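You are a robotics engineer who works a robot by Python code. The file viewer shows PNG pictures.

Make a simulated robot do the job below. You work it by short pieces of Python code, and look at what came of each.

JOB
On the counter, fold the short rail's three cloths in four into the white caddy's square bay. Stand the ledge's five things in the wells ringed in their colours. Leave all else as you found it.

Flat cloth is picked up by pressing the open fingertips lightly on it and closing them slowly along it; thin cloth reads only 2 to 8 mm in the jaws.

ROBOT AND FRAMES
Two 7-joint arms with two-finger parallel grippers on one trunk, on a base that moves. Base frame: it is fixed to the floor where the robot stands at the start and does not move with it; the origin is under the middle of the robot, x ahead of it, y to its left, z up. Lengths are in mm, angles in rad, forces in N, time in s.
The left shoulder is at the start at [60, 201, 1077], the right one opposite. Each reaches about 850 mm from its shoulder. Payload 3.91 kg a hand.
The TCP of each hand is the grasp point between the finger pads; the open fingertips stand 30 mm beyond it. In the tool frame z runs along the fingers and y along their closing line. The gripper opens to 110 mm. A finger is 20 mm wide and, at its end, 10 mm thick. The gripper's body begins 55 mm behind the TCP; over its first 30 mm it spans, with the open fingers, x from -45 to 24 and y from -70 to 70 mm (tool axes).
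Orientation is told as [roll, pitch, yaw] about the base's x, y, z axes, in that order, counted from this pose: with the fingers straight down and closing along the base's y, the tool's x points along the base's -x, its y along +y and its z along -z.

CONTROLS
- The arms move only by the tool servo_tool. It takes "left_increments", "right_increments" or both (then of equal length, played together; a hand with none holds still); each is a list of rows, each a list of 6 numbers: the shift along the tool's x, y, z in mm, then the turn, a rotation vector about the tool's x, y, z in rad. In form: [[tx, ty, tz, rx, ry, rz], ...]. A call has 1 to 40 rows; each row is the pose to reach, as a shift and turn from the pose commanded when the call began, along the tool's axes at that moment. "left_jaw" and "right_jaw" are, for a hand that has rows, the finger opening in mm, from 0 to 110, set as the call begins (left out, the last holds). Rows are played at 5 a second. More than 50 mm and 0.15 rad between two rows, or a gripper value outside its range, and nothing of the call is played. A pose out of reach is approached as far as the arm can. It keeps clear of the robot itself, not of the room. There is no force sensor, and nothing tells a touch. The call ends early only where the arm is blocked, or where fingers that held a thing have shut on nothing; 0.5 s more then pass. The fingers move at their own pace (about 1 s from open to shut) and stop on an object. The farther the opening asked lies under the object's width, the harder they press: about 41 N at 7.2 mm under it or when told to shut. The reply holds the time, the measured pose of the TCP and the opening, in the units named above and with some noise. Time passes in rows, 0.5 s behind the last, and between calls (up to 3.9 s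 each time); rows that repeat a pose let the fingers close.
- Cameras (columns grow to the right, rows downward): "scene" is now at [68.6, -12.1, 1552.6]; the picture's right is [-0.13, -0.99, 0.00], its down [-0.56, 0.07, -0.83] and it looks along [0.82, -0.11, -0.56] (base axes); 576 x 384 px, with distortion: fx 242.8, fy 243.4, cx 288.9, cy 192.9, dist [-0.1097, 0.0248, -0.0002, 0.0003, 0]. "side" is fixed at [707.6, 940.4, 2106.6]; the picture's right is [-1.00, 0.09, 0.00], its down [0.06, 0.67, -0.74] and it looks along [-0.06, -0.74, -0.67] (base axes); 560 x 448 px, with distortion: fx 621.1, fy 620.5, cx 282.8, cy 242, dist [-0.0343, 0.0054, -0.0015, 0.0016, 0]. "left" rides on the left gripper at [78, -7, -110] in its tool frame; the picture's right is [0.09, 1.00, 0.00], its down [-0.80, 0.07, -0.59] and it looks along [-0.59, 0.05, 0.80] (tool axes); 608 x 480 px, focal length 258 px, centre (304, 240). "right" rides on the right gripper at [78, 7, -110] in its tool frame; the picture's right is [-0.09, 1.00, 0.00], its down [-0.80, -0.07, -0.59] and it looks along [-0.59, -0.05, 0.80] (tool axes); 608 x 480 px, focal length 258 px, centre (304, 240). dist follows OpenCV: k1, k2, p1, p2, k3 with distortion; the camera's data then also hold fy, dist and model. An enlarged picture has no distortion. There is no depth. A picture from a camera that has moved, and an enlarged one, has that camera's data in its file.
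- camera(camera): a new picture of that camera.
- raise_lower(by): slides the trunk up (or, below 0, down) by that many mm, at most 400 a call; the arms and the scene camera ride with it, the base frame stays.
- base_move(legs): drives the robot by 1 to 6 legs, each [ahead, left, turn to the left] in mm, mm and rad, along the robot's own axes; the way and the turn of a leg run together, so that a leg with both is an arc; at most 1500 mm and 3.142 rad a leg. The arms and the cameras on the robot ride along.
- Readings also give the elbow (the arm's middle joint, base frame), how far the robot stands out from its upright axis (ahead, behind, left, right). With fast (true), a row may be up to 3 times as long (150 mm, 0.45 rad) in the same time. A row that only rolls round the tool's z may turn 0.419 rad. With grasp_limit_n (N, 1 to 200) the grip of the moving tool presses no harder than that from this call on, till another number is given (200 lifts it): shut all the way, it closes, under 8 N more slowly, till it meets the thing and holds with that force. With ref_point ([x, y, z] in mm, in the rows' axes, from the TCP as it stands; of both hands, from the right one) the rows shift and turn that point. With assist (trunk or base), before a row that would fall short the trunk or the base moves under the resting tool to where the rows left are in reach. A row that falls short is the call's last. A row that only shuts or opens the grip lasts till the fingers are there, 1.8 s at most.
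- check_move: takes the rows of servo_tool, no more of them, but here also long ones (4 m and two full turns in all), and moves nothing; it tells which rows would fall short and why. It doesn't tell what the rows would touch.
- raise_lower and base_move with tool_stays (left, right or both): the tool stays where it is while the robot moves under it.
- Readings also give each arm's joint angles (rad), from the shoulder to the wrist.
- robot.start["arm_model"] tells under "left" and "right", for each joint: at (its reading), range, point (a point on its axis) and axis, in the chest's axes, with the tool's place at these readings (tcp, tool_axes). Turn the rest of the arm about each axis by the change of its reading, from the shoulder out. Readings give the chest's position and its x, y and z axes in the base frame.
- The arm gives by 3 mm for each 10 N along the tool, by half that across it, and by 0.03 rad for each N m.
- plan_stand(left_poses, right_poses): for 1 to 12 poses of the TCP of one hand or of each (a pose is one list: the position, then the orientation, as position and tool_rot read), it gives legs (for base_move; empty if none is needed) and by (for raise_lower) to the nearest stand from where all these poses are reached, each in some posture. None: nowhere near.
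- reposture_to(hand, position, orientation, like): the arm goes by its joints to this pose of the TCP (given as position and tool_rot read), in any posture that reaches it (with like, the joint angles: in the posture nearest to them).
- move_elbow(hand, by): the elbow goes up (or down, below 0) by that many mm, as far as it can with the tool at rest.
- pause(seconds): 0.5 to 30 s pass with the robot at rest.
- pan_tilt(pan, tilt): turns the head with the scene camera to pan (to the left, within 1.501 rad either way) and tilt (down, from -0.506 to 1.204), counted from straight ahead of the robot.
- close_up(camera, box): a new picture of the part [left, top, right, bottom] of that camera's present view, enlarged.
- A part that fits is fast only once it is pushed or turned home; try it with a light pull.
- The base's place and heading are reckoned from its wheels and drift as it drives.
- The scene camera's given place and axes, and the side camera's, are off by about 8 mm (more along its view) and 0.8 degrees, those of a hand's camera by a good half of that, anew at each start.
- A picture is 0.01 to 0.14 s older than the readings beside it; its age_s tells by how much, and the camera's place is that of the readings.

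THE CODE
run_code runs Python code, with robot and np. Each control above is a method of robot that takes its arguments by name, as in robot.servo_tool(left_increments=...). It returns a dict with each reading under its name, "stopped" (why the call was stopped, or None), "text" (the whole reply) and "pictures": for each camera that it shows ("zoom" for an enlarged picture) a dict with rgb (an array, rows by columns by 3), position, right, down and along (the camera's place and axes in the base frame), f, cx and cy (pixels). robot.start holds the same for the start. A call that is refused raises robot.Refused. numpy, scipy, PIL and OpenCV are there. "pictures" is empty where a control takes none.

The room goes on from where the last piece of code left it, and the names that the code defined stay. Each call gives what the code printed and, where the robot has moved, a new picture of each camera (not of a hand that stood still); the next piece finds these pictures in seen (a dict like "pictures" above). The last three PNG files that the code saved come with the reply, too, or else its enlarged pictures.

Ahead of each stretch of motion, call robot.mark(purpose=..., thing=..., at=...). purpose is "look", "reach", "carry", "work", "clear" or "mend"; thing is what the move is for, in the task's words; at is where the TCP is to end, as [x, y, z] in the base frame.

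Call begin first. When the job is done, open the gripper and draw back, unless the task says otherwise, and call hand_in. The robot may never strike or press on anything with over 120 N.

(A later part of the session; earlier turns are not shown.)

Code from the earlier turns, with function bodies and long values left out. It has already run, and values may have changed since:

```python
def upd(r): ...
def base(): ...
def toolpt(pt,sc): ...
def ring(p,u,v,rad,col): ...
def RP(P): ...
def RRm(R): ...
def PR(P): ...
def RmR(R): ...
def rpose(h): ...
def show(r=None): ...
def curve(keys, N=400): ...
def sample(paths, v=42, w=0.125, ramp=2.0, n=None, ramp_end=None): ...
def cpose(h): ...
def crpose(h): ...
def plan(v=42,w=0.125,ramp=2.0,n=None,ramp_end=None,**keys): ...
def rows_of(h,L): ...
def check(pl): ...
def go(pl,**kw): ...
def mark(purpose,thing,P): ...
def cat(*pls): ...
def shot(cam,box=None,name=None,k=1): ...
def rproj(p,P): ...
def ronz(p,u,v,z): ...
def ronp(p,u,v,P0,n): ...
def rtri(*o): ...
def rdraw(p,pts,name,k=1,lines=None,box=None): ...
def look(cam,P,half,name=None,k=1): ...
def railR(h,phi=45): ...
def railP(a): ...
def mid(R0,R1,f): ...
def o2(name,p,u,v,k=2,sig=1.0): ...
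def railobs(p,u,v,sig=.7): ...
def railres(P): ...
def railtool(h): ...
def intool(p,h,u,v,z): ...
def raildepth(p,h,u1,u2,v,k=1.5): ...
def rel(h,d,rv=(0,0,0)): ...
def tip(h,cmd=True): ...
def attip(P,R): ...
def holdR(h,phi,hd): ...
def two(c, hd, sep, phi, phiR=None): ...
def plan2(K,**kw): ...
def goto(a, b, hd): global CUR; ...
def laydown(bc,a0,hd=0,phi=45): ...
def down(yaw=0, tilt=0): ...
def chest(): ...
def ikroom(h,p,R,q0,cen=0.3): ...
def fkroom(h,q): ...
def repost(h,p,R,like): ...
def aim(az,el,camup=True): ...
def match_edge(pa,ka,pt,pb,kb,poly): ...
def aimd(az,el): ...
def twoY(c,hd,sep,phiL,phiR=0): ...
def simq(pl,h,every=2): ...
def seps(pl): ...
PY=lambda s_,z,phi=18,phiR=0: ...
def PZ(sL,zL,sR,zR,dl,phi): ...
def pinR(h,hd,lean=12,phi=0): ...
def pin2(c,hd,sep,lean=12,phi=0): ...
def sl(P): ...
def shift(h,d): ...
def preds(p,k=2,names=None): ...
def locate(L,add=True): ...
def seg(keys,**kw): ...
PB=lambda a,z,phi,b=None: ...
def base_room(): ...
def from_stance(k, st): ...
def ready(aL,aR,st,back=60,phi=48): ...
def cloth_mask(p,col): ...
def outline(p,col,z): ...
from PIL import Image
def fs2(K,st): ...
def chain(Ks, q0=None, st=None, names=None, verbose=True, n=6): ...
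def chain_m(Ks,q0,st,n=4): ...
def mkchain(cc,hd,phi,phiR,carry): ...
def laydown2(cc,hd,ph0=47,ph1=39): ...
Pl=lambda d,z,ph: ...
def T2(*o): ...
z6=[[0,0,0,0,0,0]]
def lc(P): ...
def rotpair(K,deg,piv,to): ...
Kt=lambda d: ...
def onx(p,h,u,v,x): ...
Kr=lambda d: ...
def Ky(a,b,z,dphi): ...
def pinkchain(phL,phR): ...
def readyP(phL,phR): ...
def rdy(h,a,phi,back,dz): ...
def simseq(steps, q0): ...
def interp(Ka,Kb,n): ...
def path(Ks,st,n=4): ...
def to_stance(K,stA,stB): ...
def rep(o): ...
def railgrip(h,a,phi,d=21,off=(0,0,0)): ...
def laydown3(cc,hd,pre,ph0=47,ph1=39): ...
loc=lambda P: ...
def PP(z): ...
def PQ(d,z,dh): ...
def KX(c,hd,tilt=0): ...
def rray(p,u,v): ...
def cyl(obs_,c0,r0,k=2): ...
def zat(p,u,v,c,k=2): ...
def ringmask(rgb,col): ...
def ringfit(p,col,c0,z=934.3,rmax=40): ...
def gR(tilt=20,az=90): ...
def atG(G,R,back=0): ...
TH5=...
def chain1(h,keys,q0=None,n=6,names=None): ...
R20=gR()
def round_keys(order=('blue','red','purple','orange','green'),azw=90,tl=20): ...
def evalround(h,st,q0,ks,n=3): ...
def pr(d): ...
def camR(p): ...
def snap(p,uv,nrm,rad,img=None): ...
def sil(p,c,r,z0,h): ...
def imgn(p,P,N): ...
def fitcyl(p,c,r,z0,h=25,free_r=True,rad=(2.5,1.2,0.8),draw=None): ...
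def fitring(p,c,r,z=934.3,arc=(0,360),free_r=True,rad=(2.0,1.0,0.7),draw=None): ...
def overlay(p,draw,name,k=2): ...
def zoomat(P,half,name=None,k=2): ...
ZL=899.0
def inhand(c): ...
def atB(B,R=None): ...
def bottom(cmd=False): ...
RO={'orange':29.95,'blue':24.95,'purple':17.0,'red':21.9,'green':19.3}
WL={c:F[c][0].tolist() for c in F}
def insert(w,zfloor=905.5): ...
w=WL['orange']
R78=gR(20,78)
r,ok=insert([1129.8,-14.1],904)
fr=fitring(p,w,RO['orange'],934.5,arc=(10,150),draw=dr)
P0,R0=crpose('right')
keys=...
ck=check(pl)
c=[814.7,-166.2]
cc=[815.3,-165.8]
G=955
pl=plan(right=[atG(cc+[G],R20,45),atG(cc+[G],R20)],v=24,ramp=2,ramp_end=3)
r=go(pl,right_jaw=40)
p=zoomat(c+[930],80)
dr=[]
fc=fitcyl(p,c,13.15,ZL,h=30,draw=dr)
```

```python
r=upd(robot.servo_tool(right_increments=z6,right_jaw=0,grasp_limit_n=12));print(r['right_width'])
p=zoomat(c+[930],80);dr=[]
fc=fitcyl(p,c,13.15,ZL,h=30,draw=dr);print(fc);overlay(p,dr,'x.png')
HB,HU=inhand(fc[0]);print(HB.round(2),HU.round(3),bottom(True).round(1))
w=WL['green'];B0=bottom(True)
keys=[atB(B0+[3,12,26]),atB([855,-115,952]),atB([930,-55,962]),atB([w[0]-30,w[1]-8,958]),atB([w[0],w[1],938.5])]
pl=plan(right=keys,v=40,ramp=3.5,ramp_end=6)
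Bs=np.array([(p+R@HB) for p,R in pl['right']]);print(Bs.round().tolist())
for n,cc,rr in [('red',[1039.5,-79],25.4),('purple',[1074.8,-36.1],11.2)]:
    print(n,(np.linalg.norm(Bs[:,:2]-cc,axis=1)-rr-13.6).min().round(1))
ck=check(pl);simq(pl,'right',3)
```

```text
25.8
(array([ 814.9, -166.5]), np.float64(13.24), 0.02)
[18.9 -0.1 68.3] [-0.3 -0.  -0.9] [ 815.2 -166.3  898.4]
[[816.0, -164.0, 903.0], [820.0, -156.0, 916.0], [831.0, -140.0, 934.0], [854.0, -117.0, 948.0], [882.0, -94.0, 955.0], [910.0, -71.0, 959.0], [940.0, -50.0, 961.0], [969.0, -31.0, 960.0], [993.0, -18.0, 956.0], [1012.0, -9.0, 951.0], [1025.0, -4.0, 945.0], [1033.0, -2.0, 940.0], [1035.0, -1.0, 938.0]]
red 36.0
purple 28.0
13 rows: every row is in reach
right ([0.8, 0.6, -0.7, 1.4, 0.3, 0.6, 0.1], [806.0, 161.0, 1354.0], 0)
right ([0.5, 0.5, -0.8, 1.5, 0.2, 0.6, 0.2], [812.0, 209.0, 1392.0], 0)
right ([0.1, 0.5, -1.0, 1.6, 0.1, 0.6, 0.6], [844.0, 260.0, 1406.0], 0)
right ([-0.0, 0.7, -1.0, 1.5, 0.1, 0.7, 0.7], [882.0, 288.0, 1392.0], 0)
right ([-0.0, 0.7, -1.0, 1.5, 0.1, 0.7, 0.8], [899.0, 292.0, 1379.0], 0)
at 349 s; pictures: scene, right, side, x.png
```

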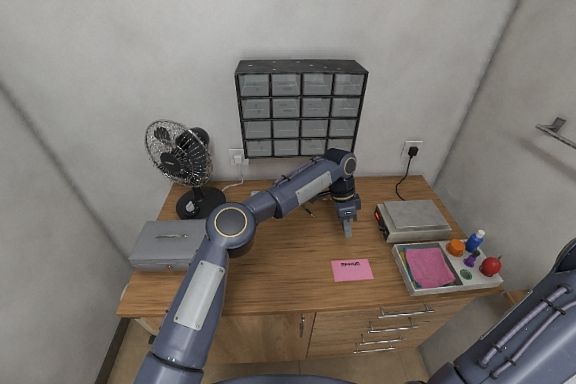

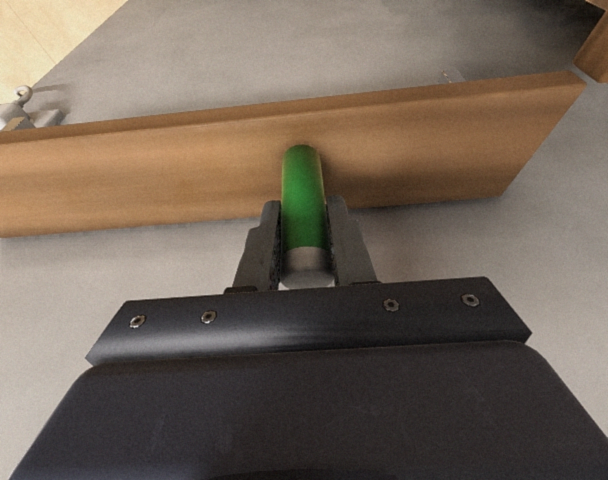

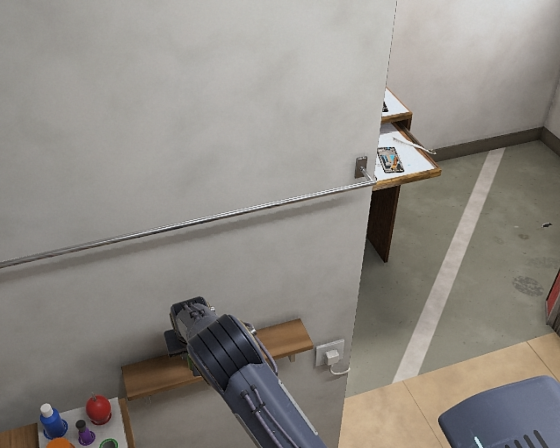

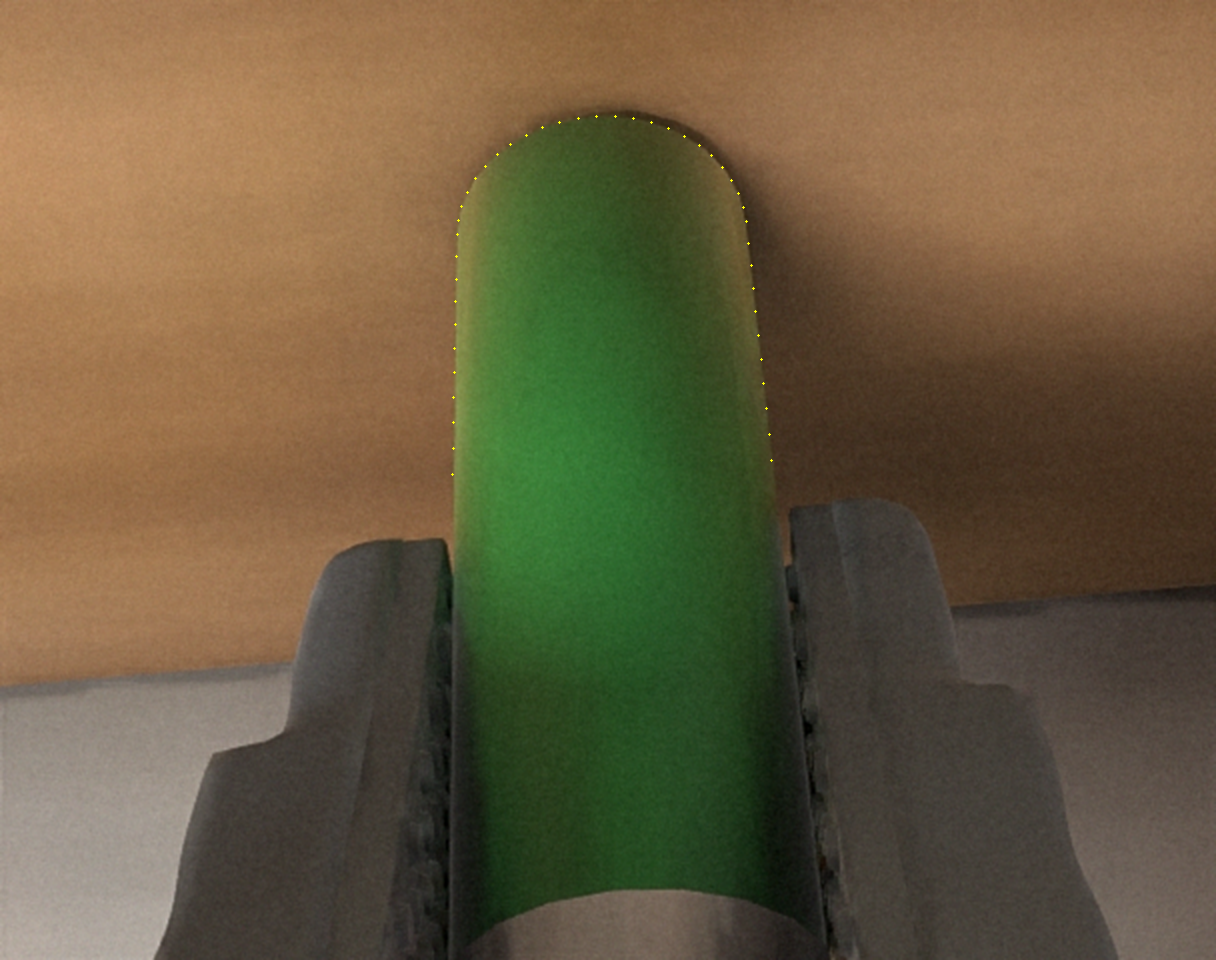

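```python
mark('carry','green tube',atB(w+[904])[0])
r=go(pl);print(r['stopped'],r['right_width'],bottom().round(1))
p=zoomat(w+[940],65);dr=[]
fr=fitring(p,w,RO['green'],934.5,arc=(-25,205),draw=dr);print('ring',fr)
B=bottom();fc=fitcyl(p,B[:2],13.2,B[2],h=28,rad=(1.0,0.6),draw=dr);print('cyl',fc,B.round(2))
overlay(p,dr,'x.png')
```

```text
right err tool [-0.7 -0.6 -0.2] rot [0.001, 0.0, 0.003]
None 25.8 [1034.5   -1.8  938.9]
ring (array([1035. ,   -1.1]), np.float64(19.17), 0.03)
cyl (array([1034.5,   -1.6]), np.float64(13.19), 0.05) [1034.5   -1.8  938.9]
at 352 s; pictures: scene, right, side, x.png
```

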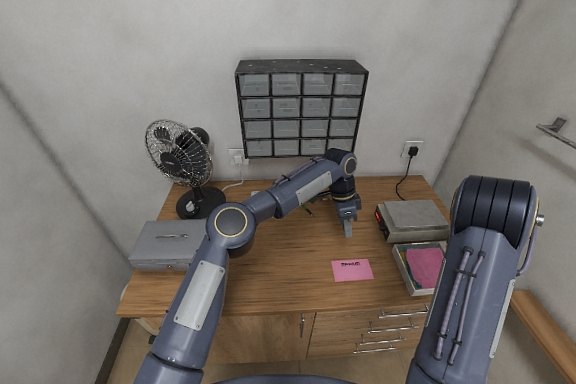

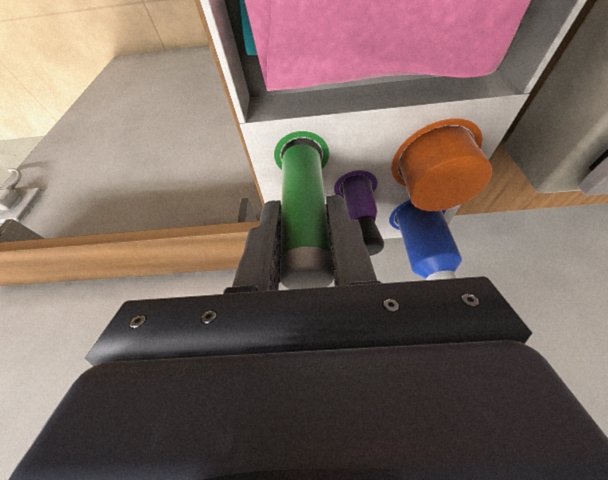

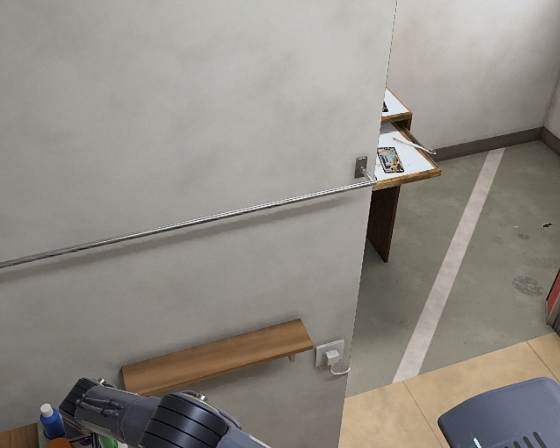

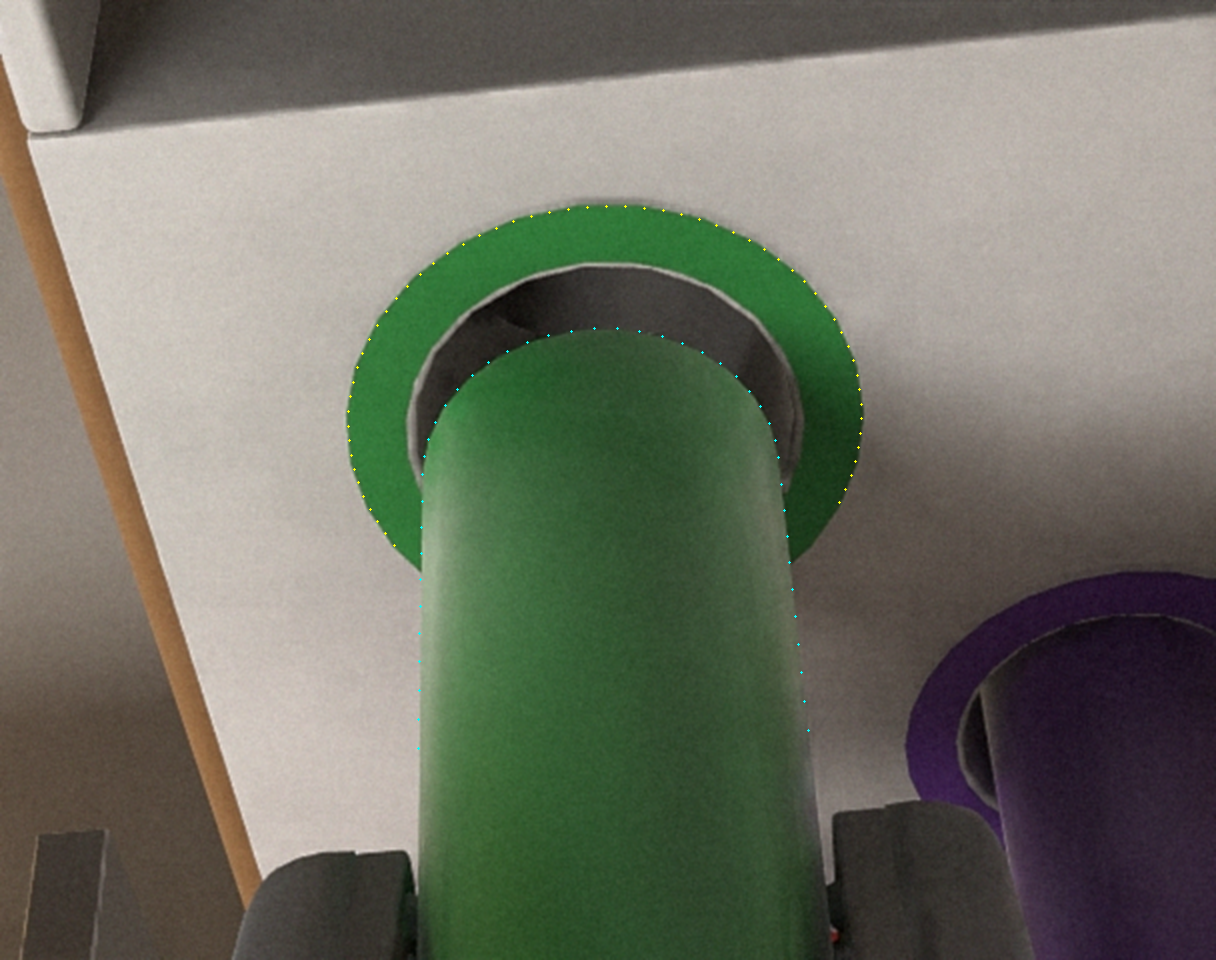

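```python
r,ok=insert([1034.9,-1.1],904);print(ok,r['stopped'],r['right_width'])
p=zoomat(w+[940],100);dr=[]
fr=fitring(p,w,RO['green'],934.5,arc=(20,160),draw=dr);print('ring',fr)
overlay(p,dr,'x.png')
```

```text
right err tool [-1.  -0.8 -0.2] rot [0.001, 0.0, 0.003]
stage 1 [1034.7   -1.5  928.1]
right err tool [-1.1 -0.3  0.3] rot [0.001, 0.0, 0.003]
stage 2 [1035.3   -1.6  903.7]
True None 25.8
ring (array([1034.8,   -1. ]), np.float64(19.09), 0.03)
at 355 s; pictures: scene, right, side, x.png
```

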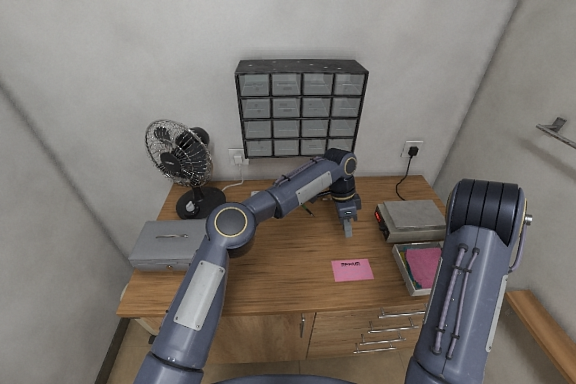

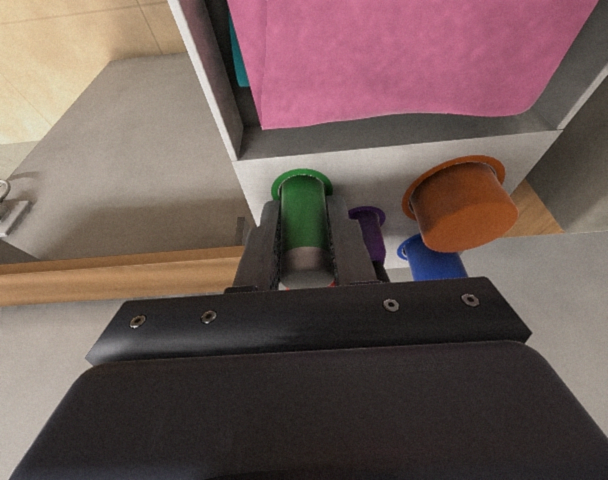

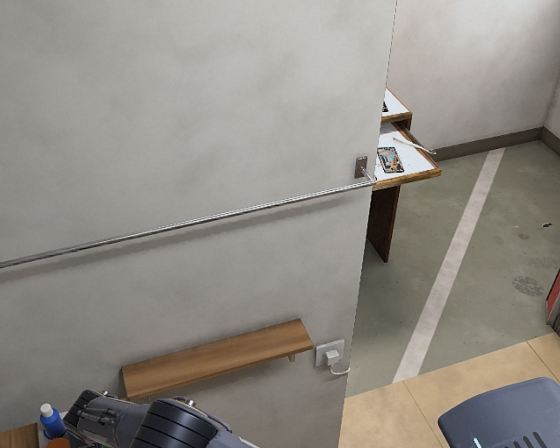

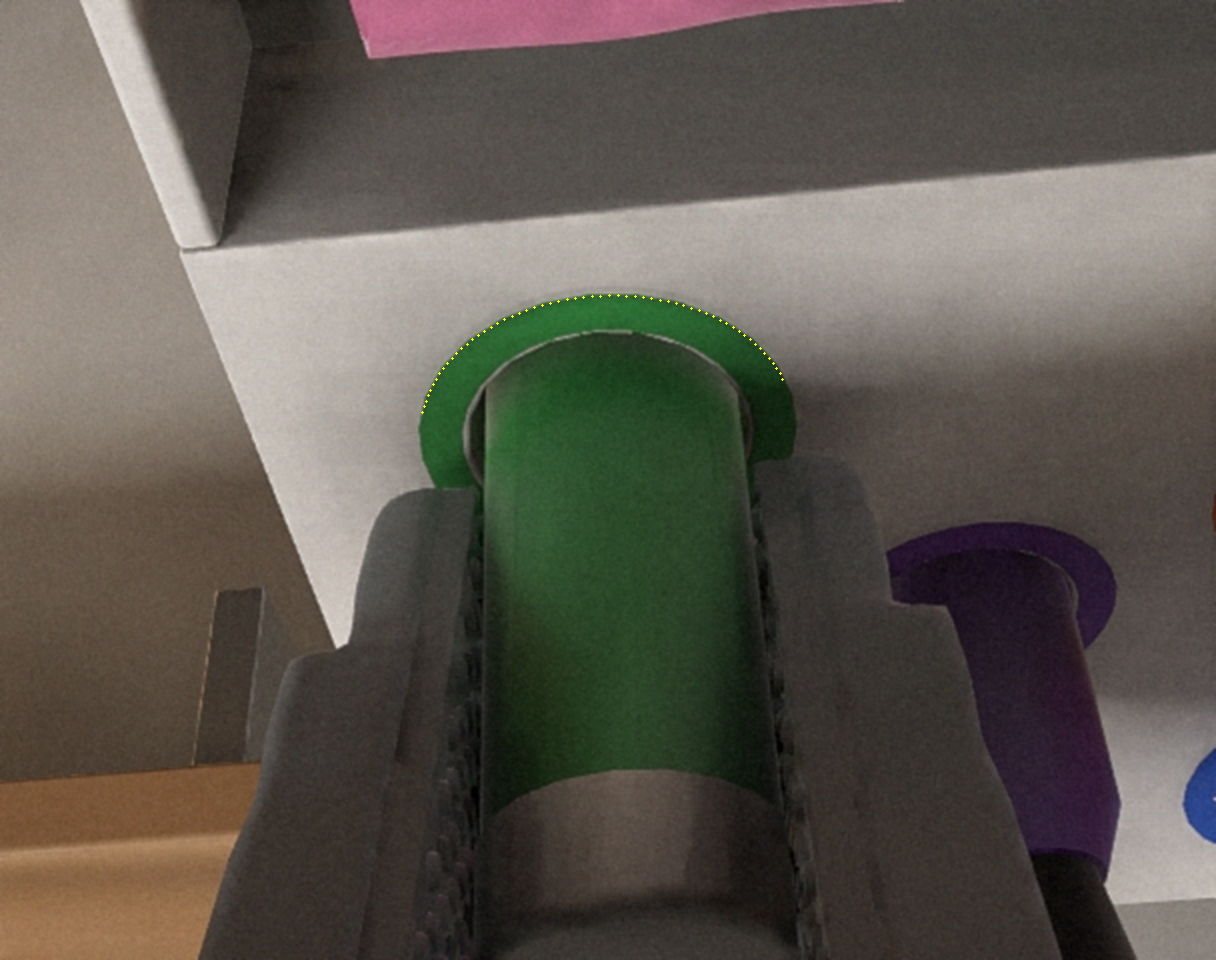

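```python
P0,R0=crpose('right')
E=np.array([870,-55,1125.])
keys=[(P0-40*R0[:,2],R20),(P0-85*R0[:,2]+[-8,0,0],R20),(np.array([960,5,1100.]),R20),(E,R20)]
pl=plan(right=keys,v=40,ramp=3.5,ramp_end=4)
pl={'right':[(P0,R0)]*3+list(pl['right'])}
print([p.round().tolist() for p,R in pl['right']]);ck=check(pl);simq(pl,'right',3)
if 'every row' in ck['text']:
    mark('clear','green tube',E)
    r=go(pl,right_jaw=40);print(r['stopped'],r['right_width'],rpose('right')[0].round(1))
    shot('scene',[385,215,515,302],'x.png',2)
    shot('side',[0,370,150,448],'y.png',2)
    shot('right',[380,0,608,180],'z.png',2)
```

```text
[[1036.0, 5.0, 974.0], [1036.0, 5.0, 974.0], [1036.0, 5.0, 974.0], [1036.0, 7.0, 979.0], [1035.0, 13.0, 995.0], [1034.0, 22.0, 1020.0], [1021.0, 29.0, 1053.0], [994.0, 19.0, 1077.0], [963.0, 4.0, 1094.0], [932.0, -15.0, 1106.0], [905.0, -32.0, 1115.0], [885.0, -45.0, 1121.0], [874.0, -52.0, 1124.0], [870.0, -55.0, 1125.0]]
14 rows: every row is in reach
right ([0.0, 0.8, -0.9, 1.5, 0.1, 0.6, 0.7], [914.0, 286.0, 1362.0], 0)
right ([0.0, 0.8, -0.9, 1.5, 0.1, 0.6, 0.8], [912.0, 288.0, 1365.0], 0)
right ([-0.2, 0.6, -1.1, 1.6, 0.0, 0.7, 0.8], [870.0, 317.0, 1410.0], 0)
right ([-0.2, 0.4, -1.2, 1.6, -0.1, 0.8, 0.6], [799.0, 298.0, 1442.0], 0)
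right ([-0.1, 0.3, -1.2, 1.6, -0.1, 0.8, 0.5], [767.0, 281.0, 1447.0], 0)
right ([-0.0, 0.3, -1.2, 1.6, -0.1, 0.8, 0.5], [766.0, 279.0, 1447.0], 0)
right err tool [-0.9 -0.3 -0.2] rot [0.001, 0.002, 0.003]
None 39.9 [ 869.7  -55.7 1125.5]
at 358 s; pictures: scene, right, side, x.png, y.png, z.png
```

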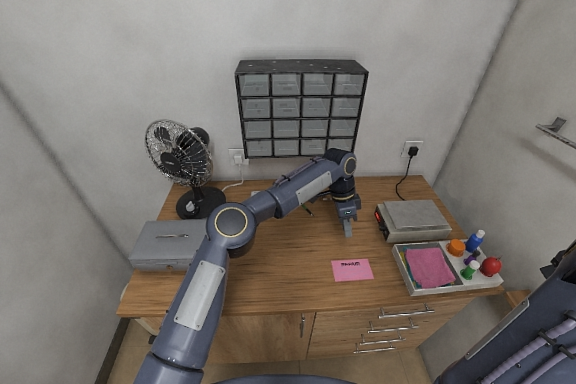

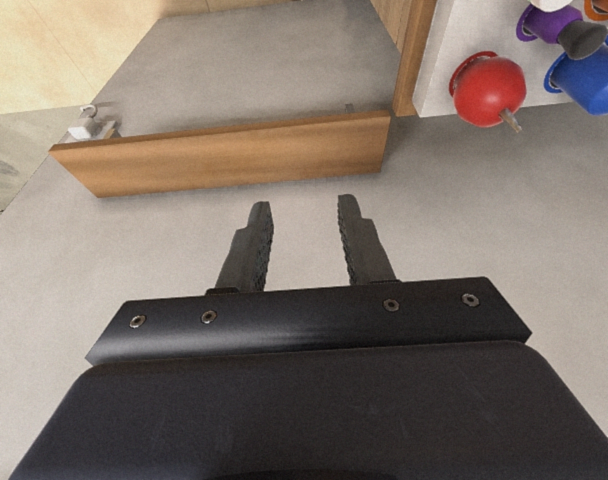

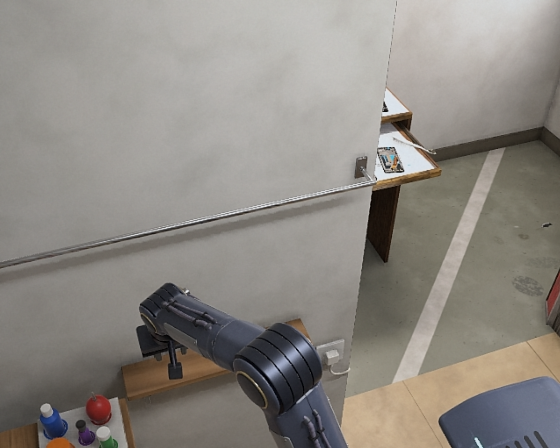

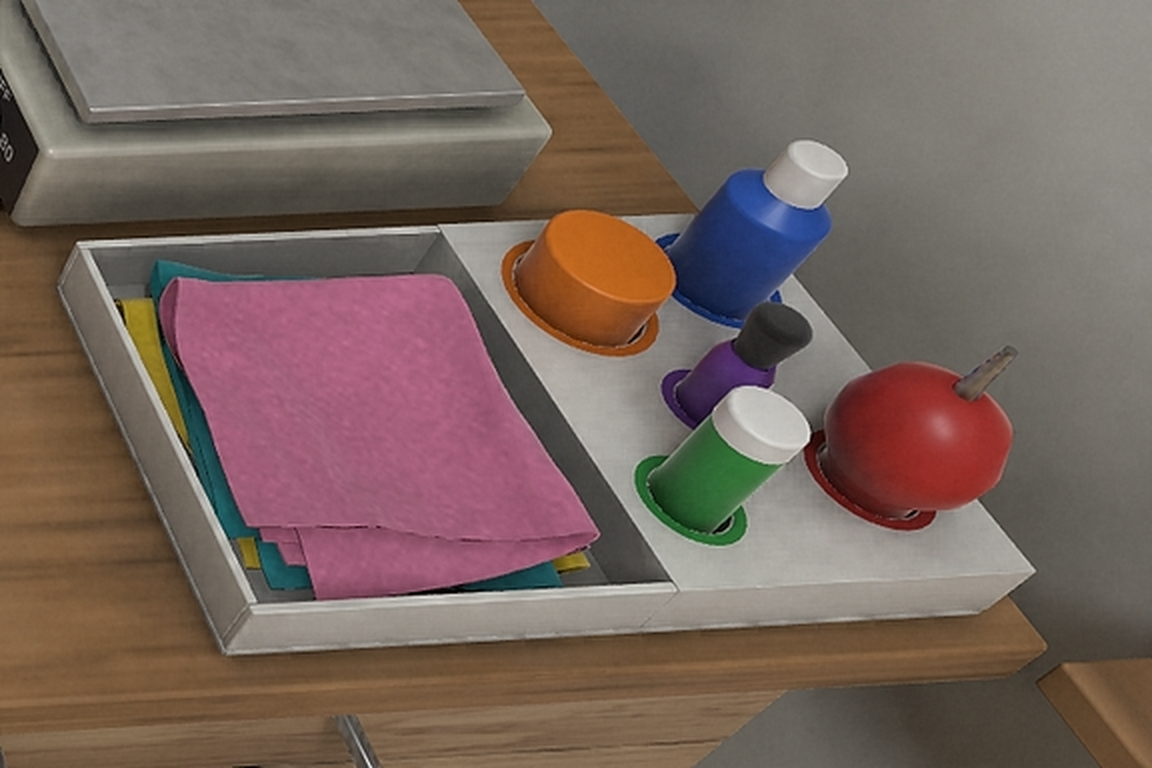

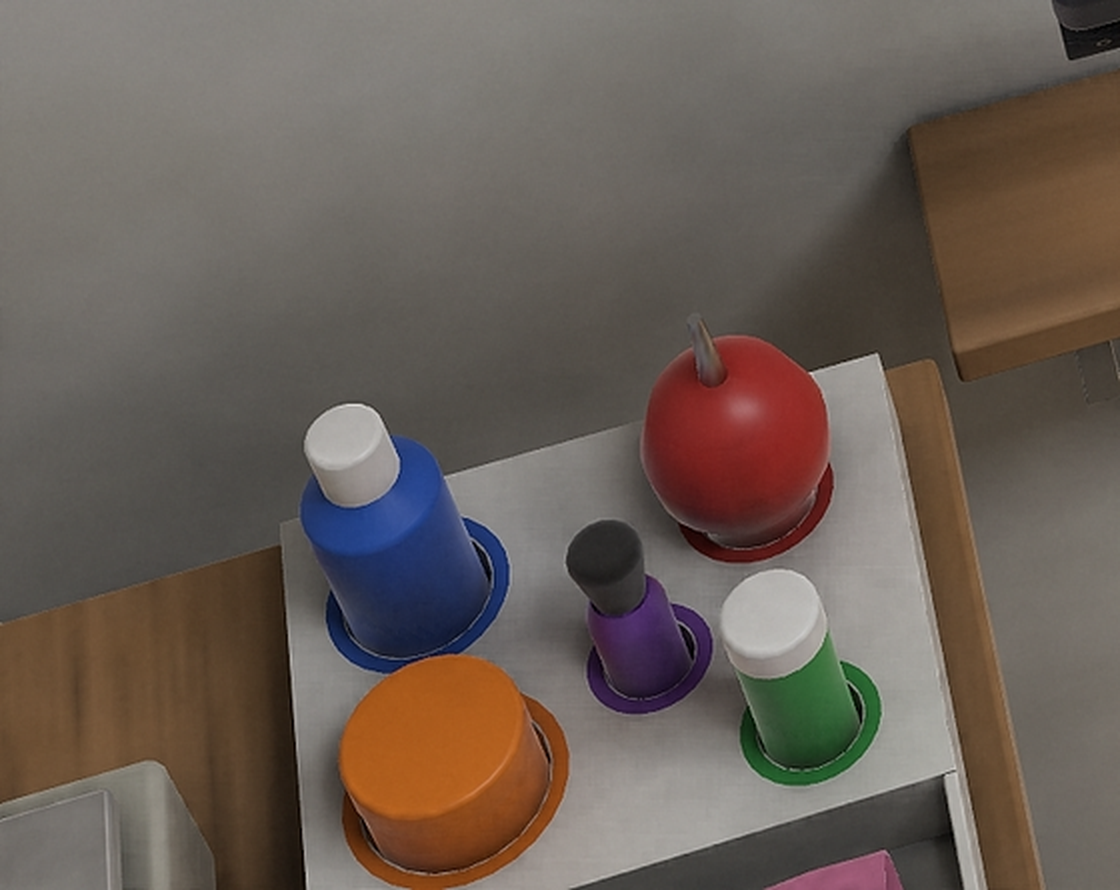

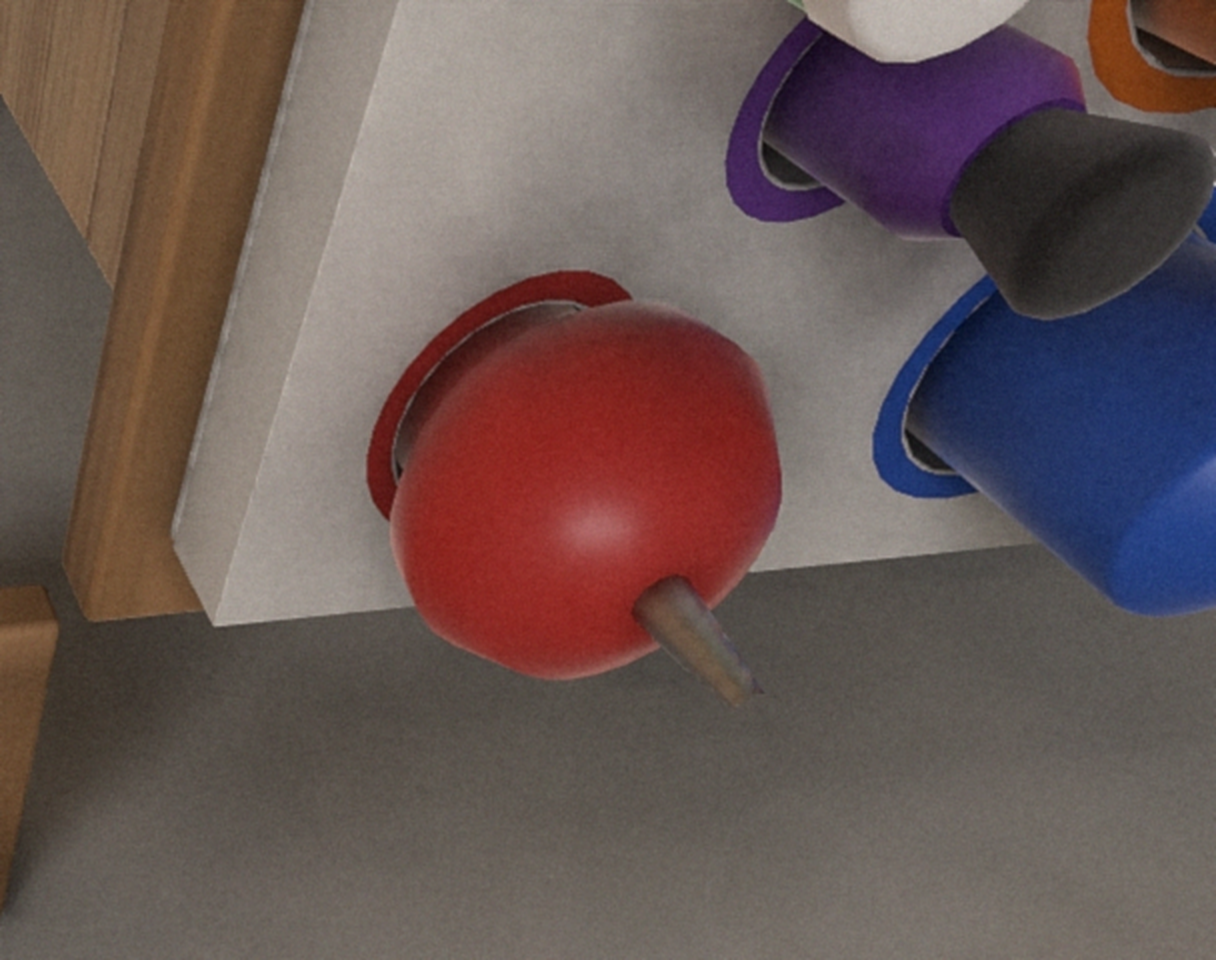

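```python
shot('scene',[320,180,470,290],'x.png',2)
shot('left',None,'y.png',2)
Image.fromarray(robot.start['pictures']['scene']['rgb']).resize((1152,768),Image.LANCZOS).save('z.png')
print(rpose('left')[0].round(),rpose('right')[0].round())
```

```text
[1159.  390. 1064.] [ 870.  -56. 1125.]
at 358 s; pictures: x.png, y.png, z.png
```

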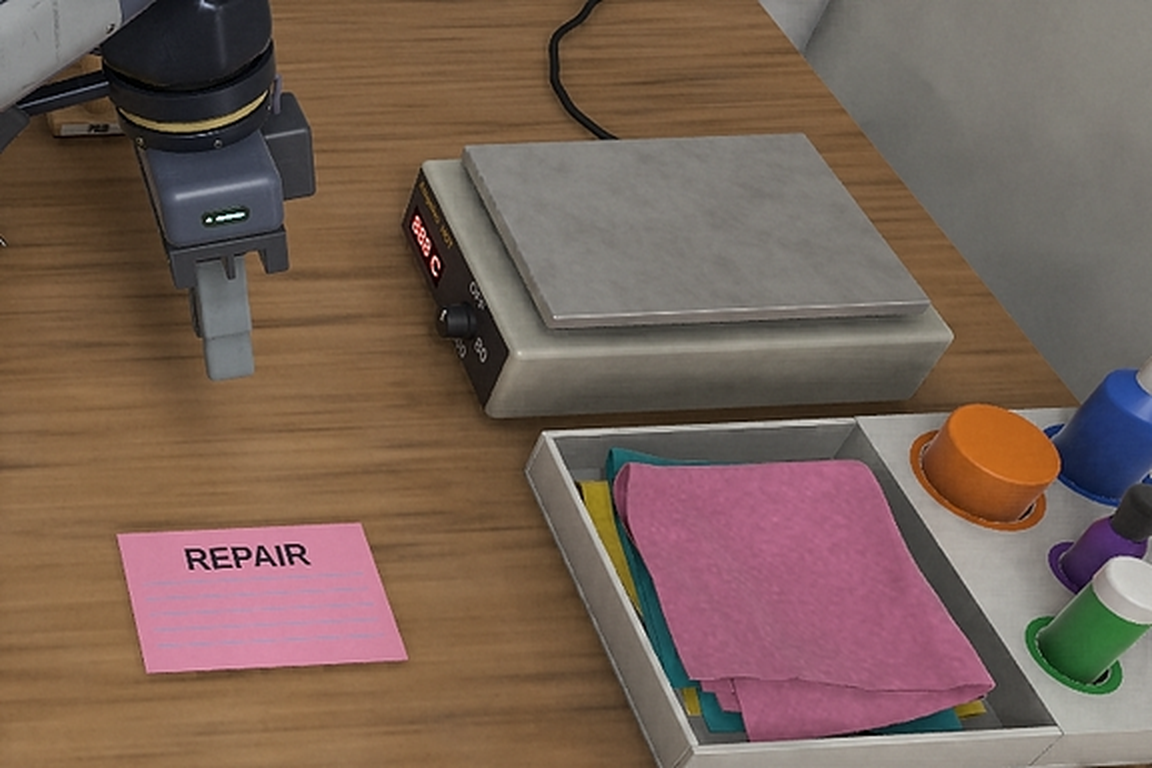

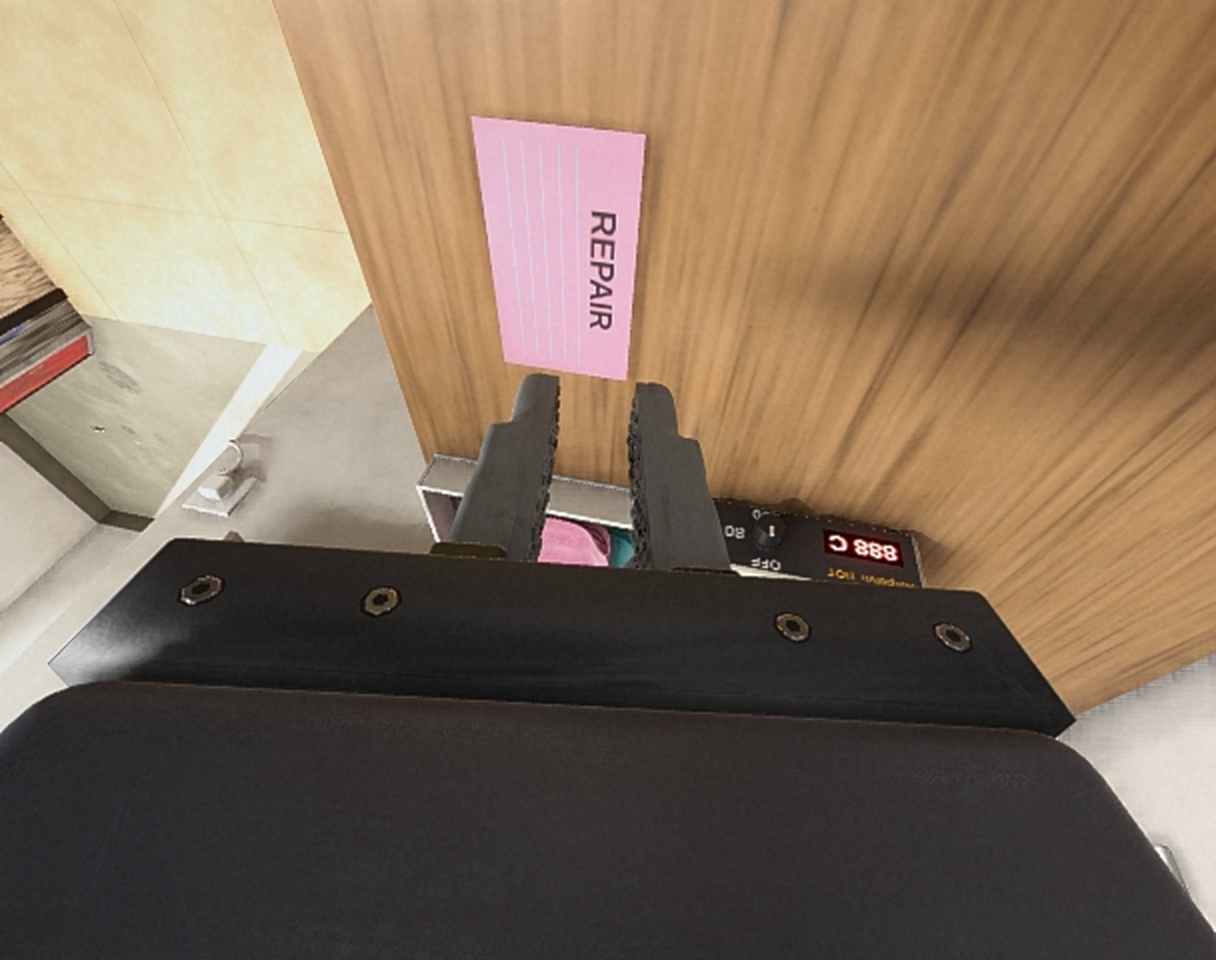

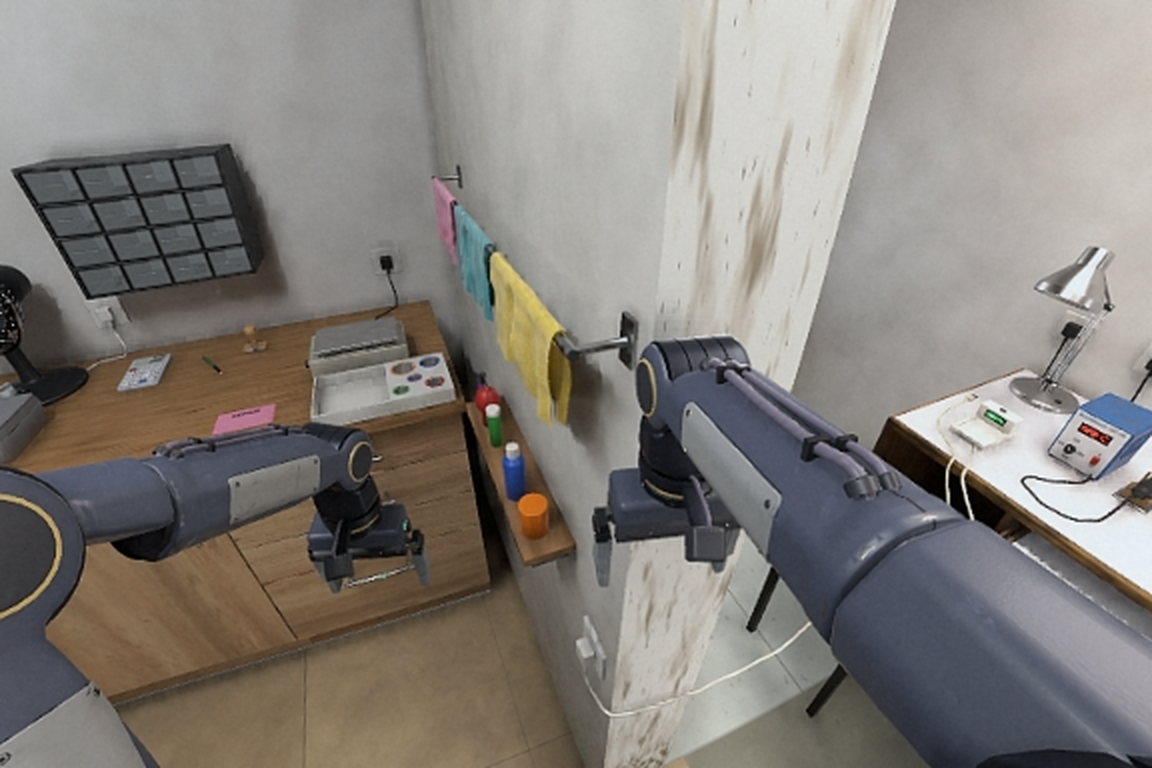

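Request:
hand_in()

```text
Handed in.
```

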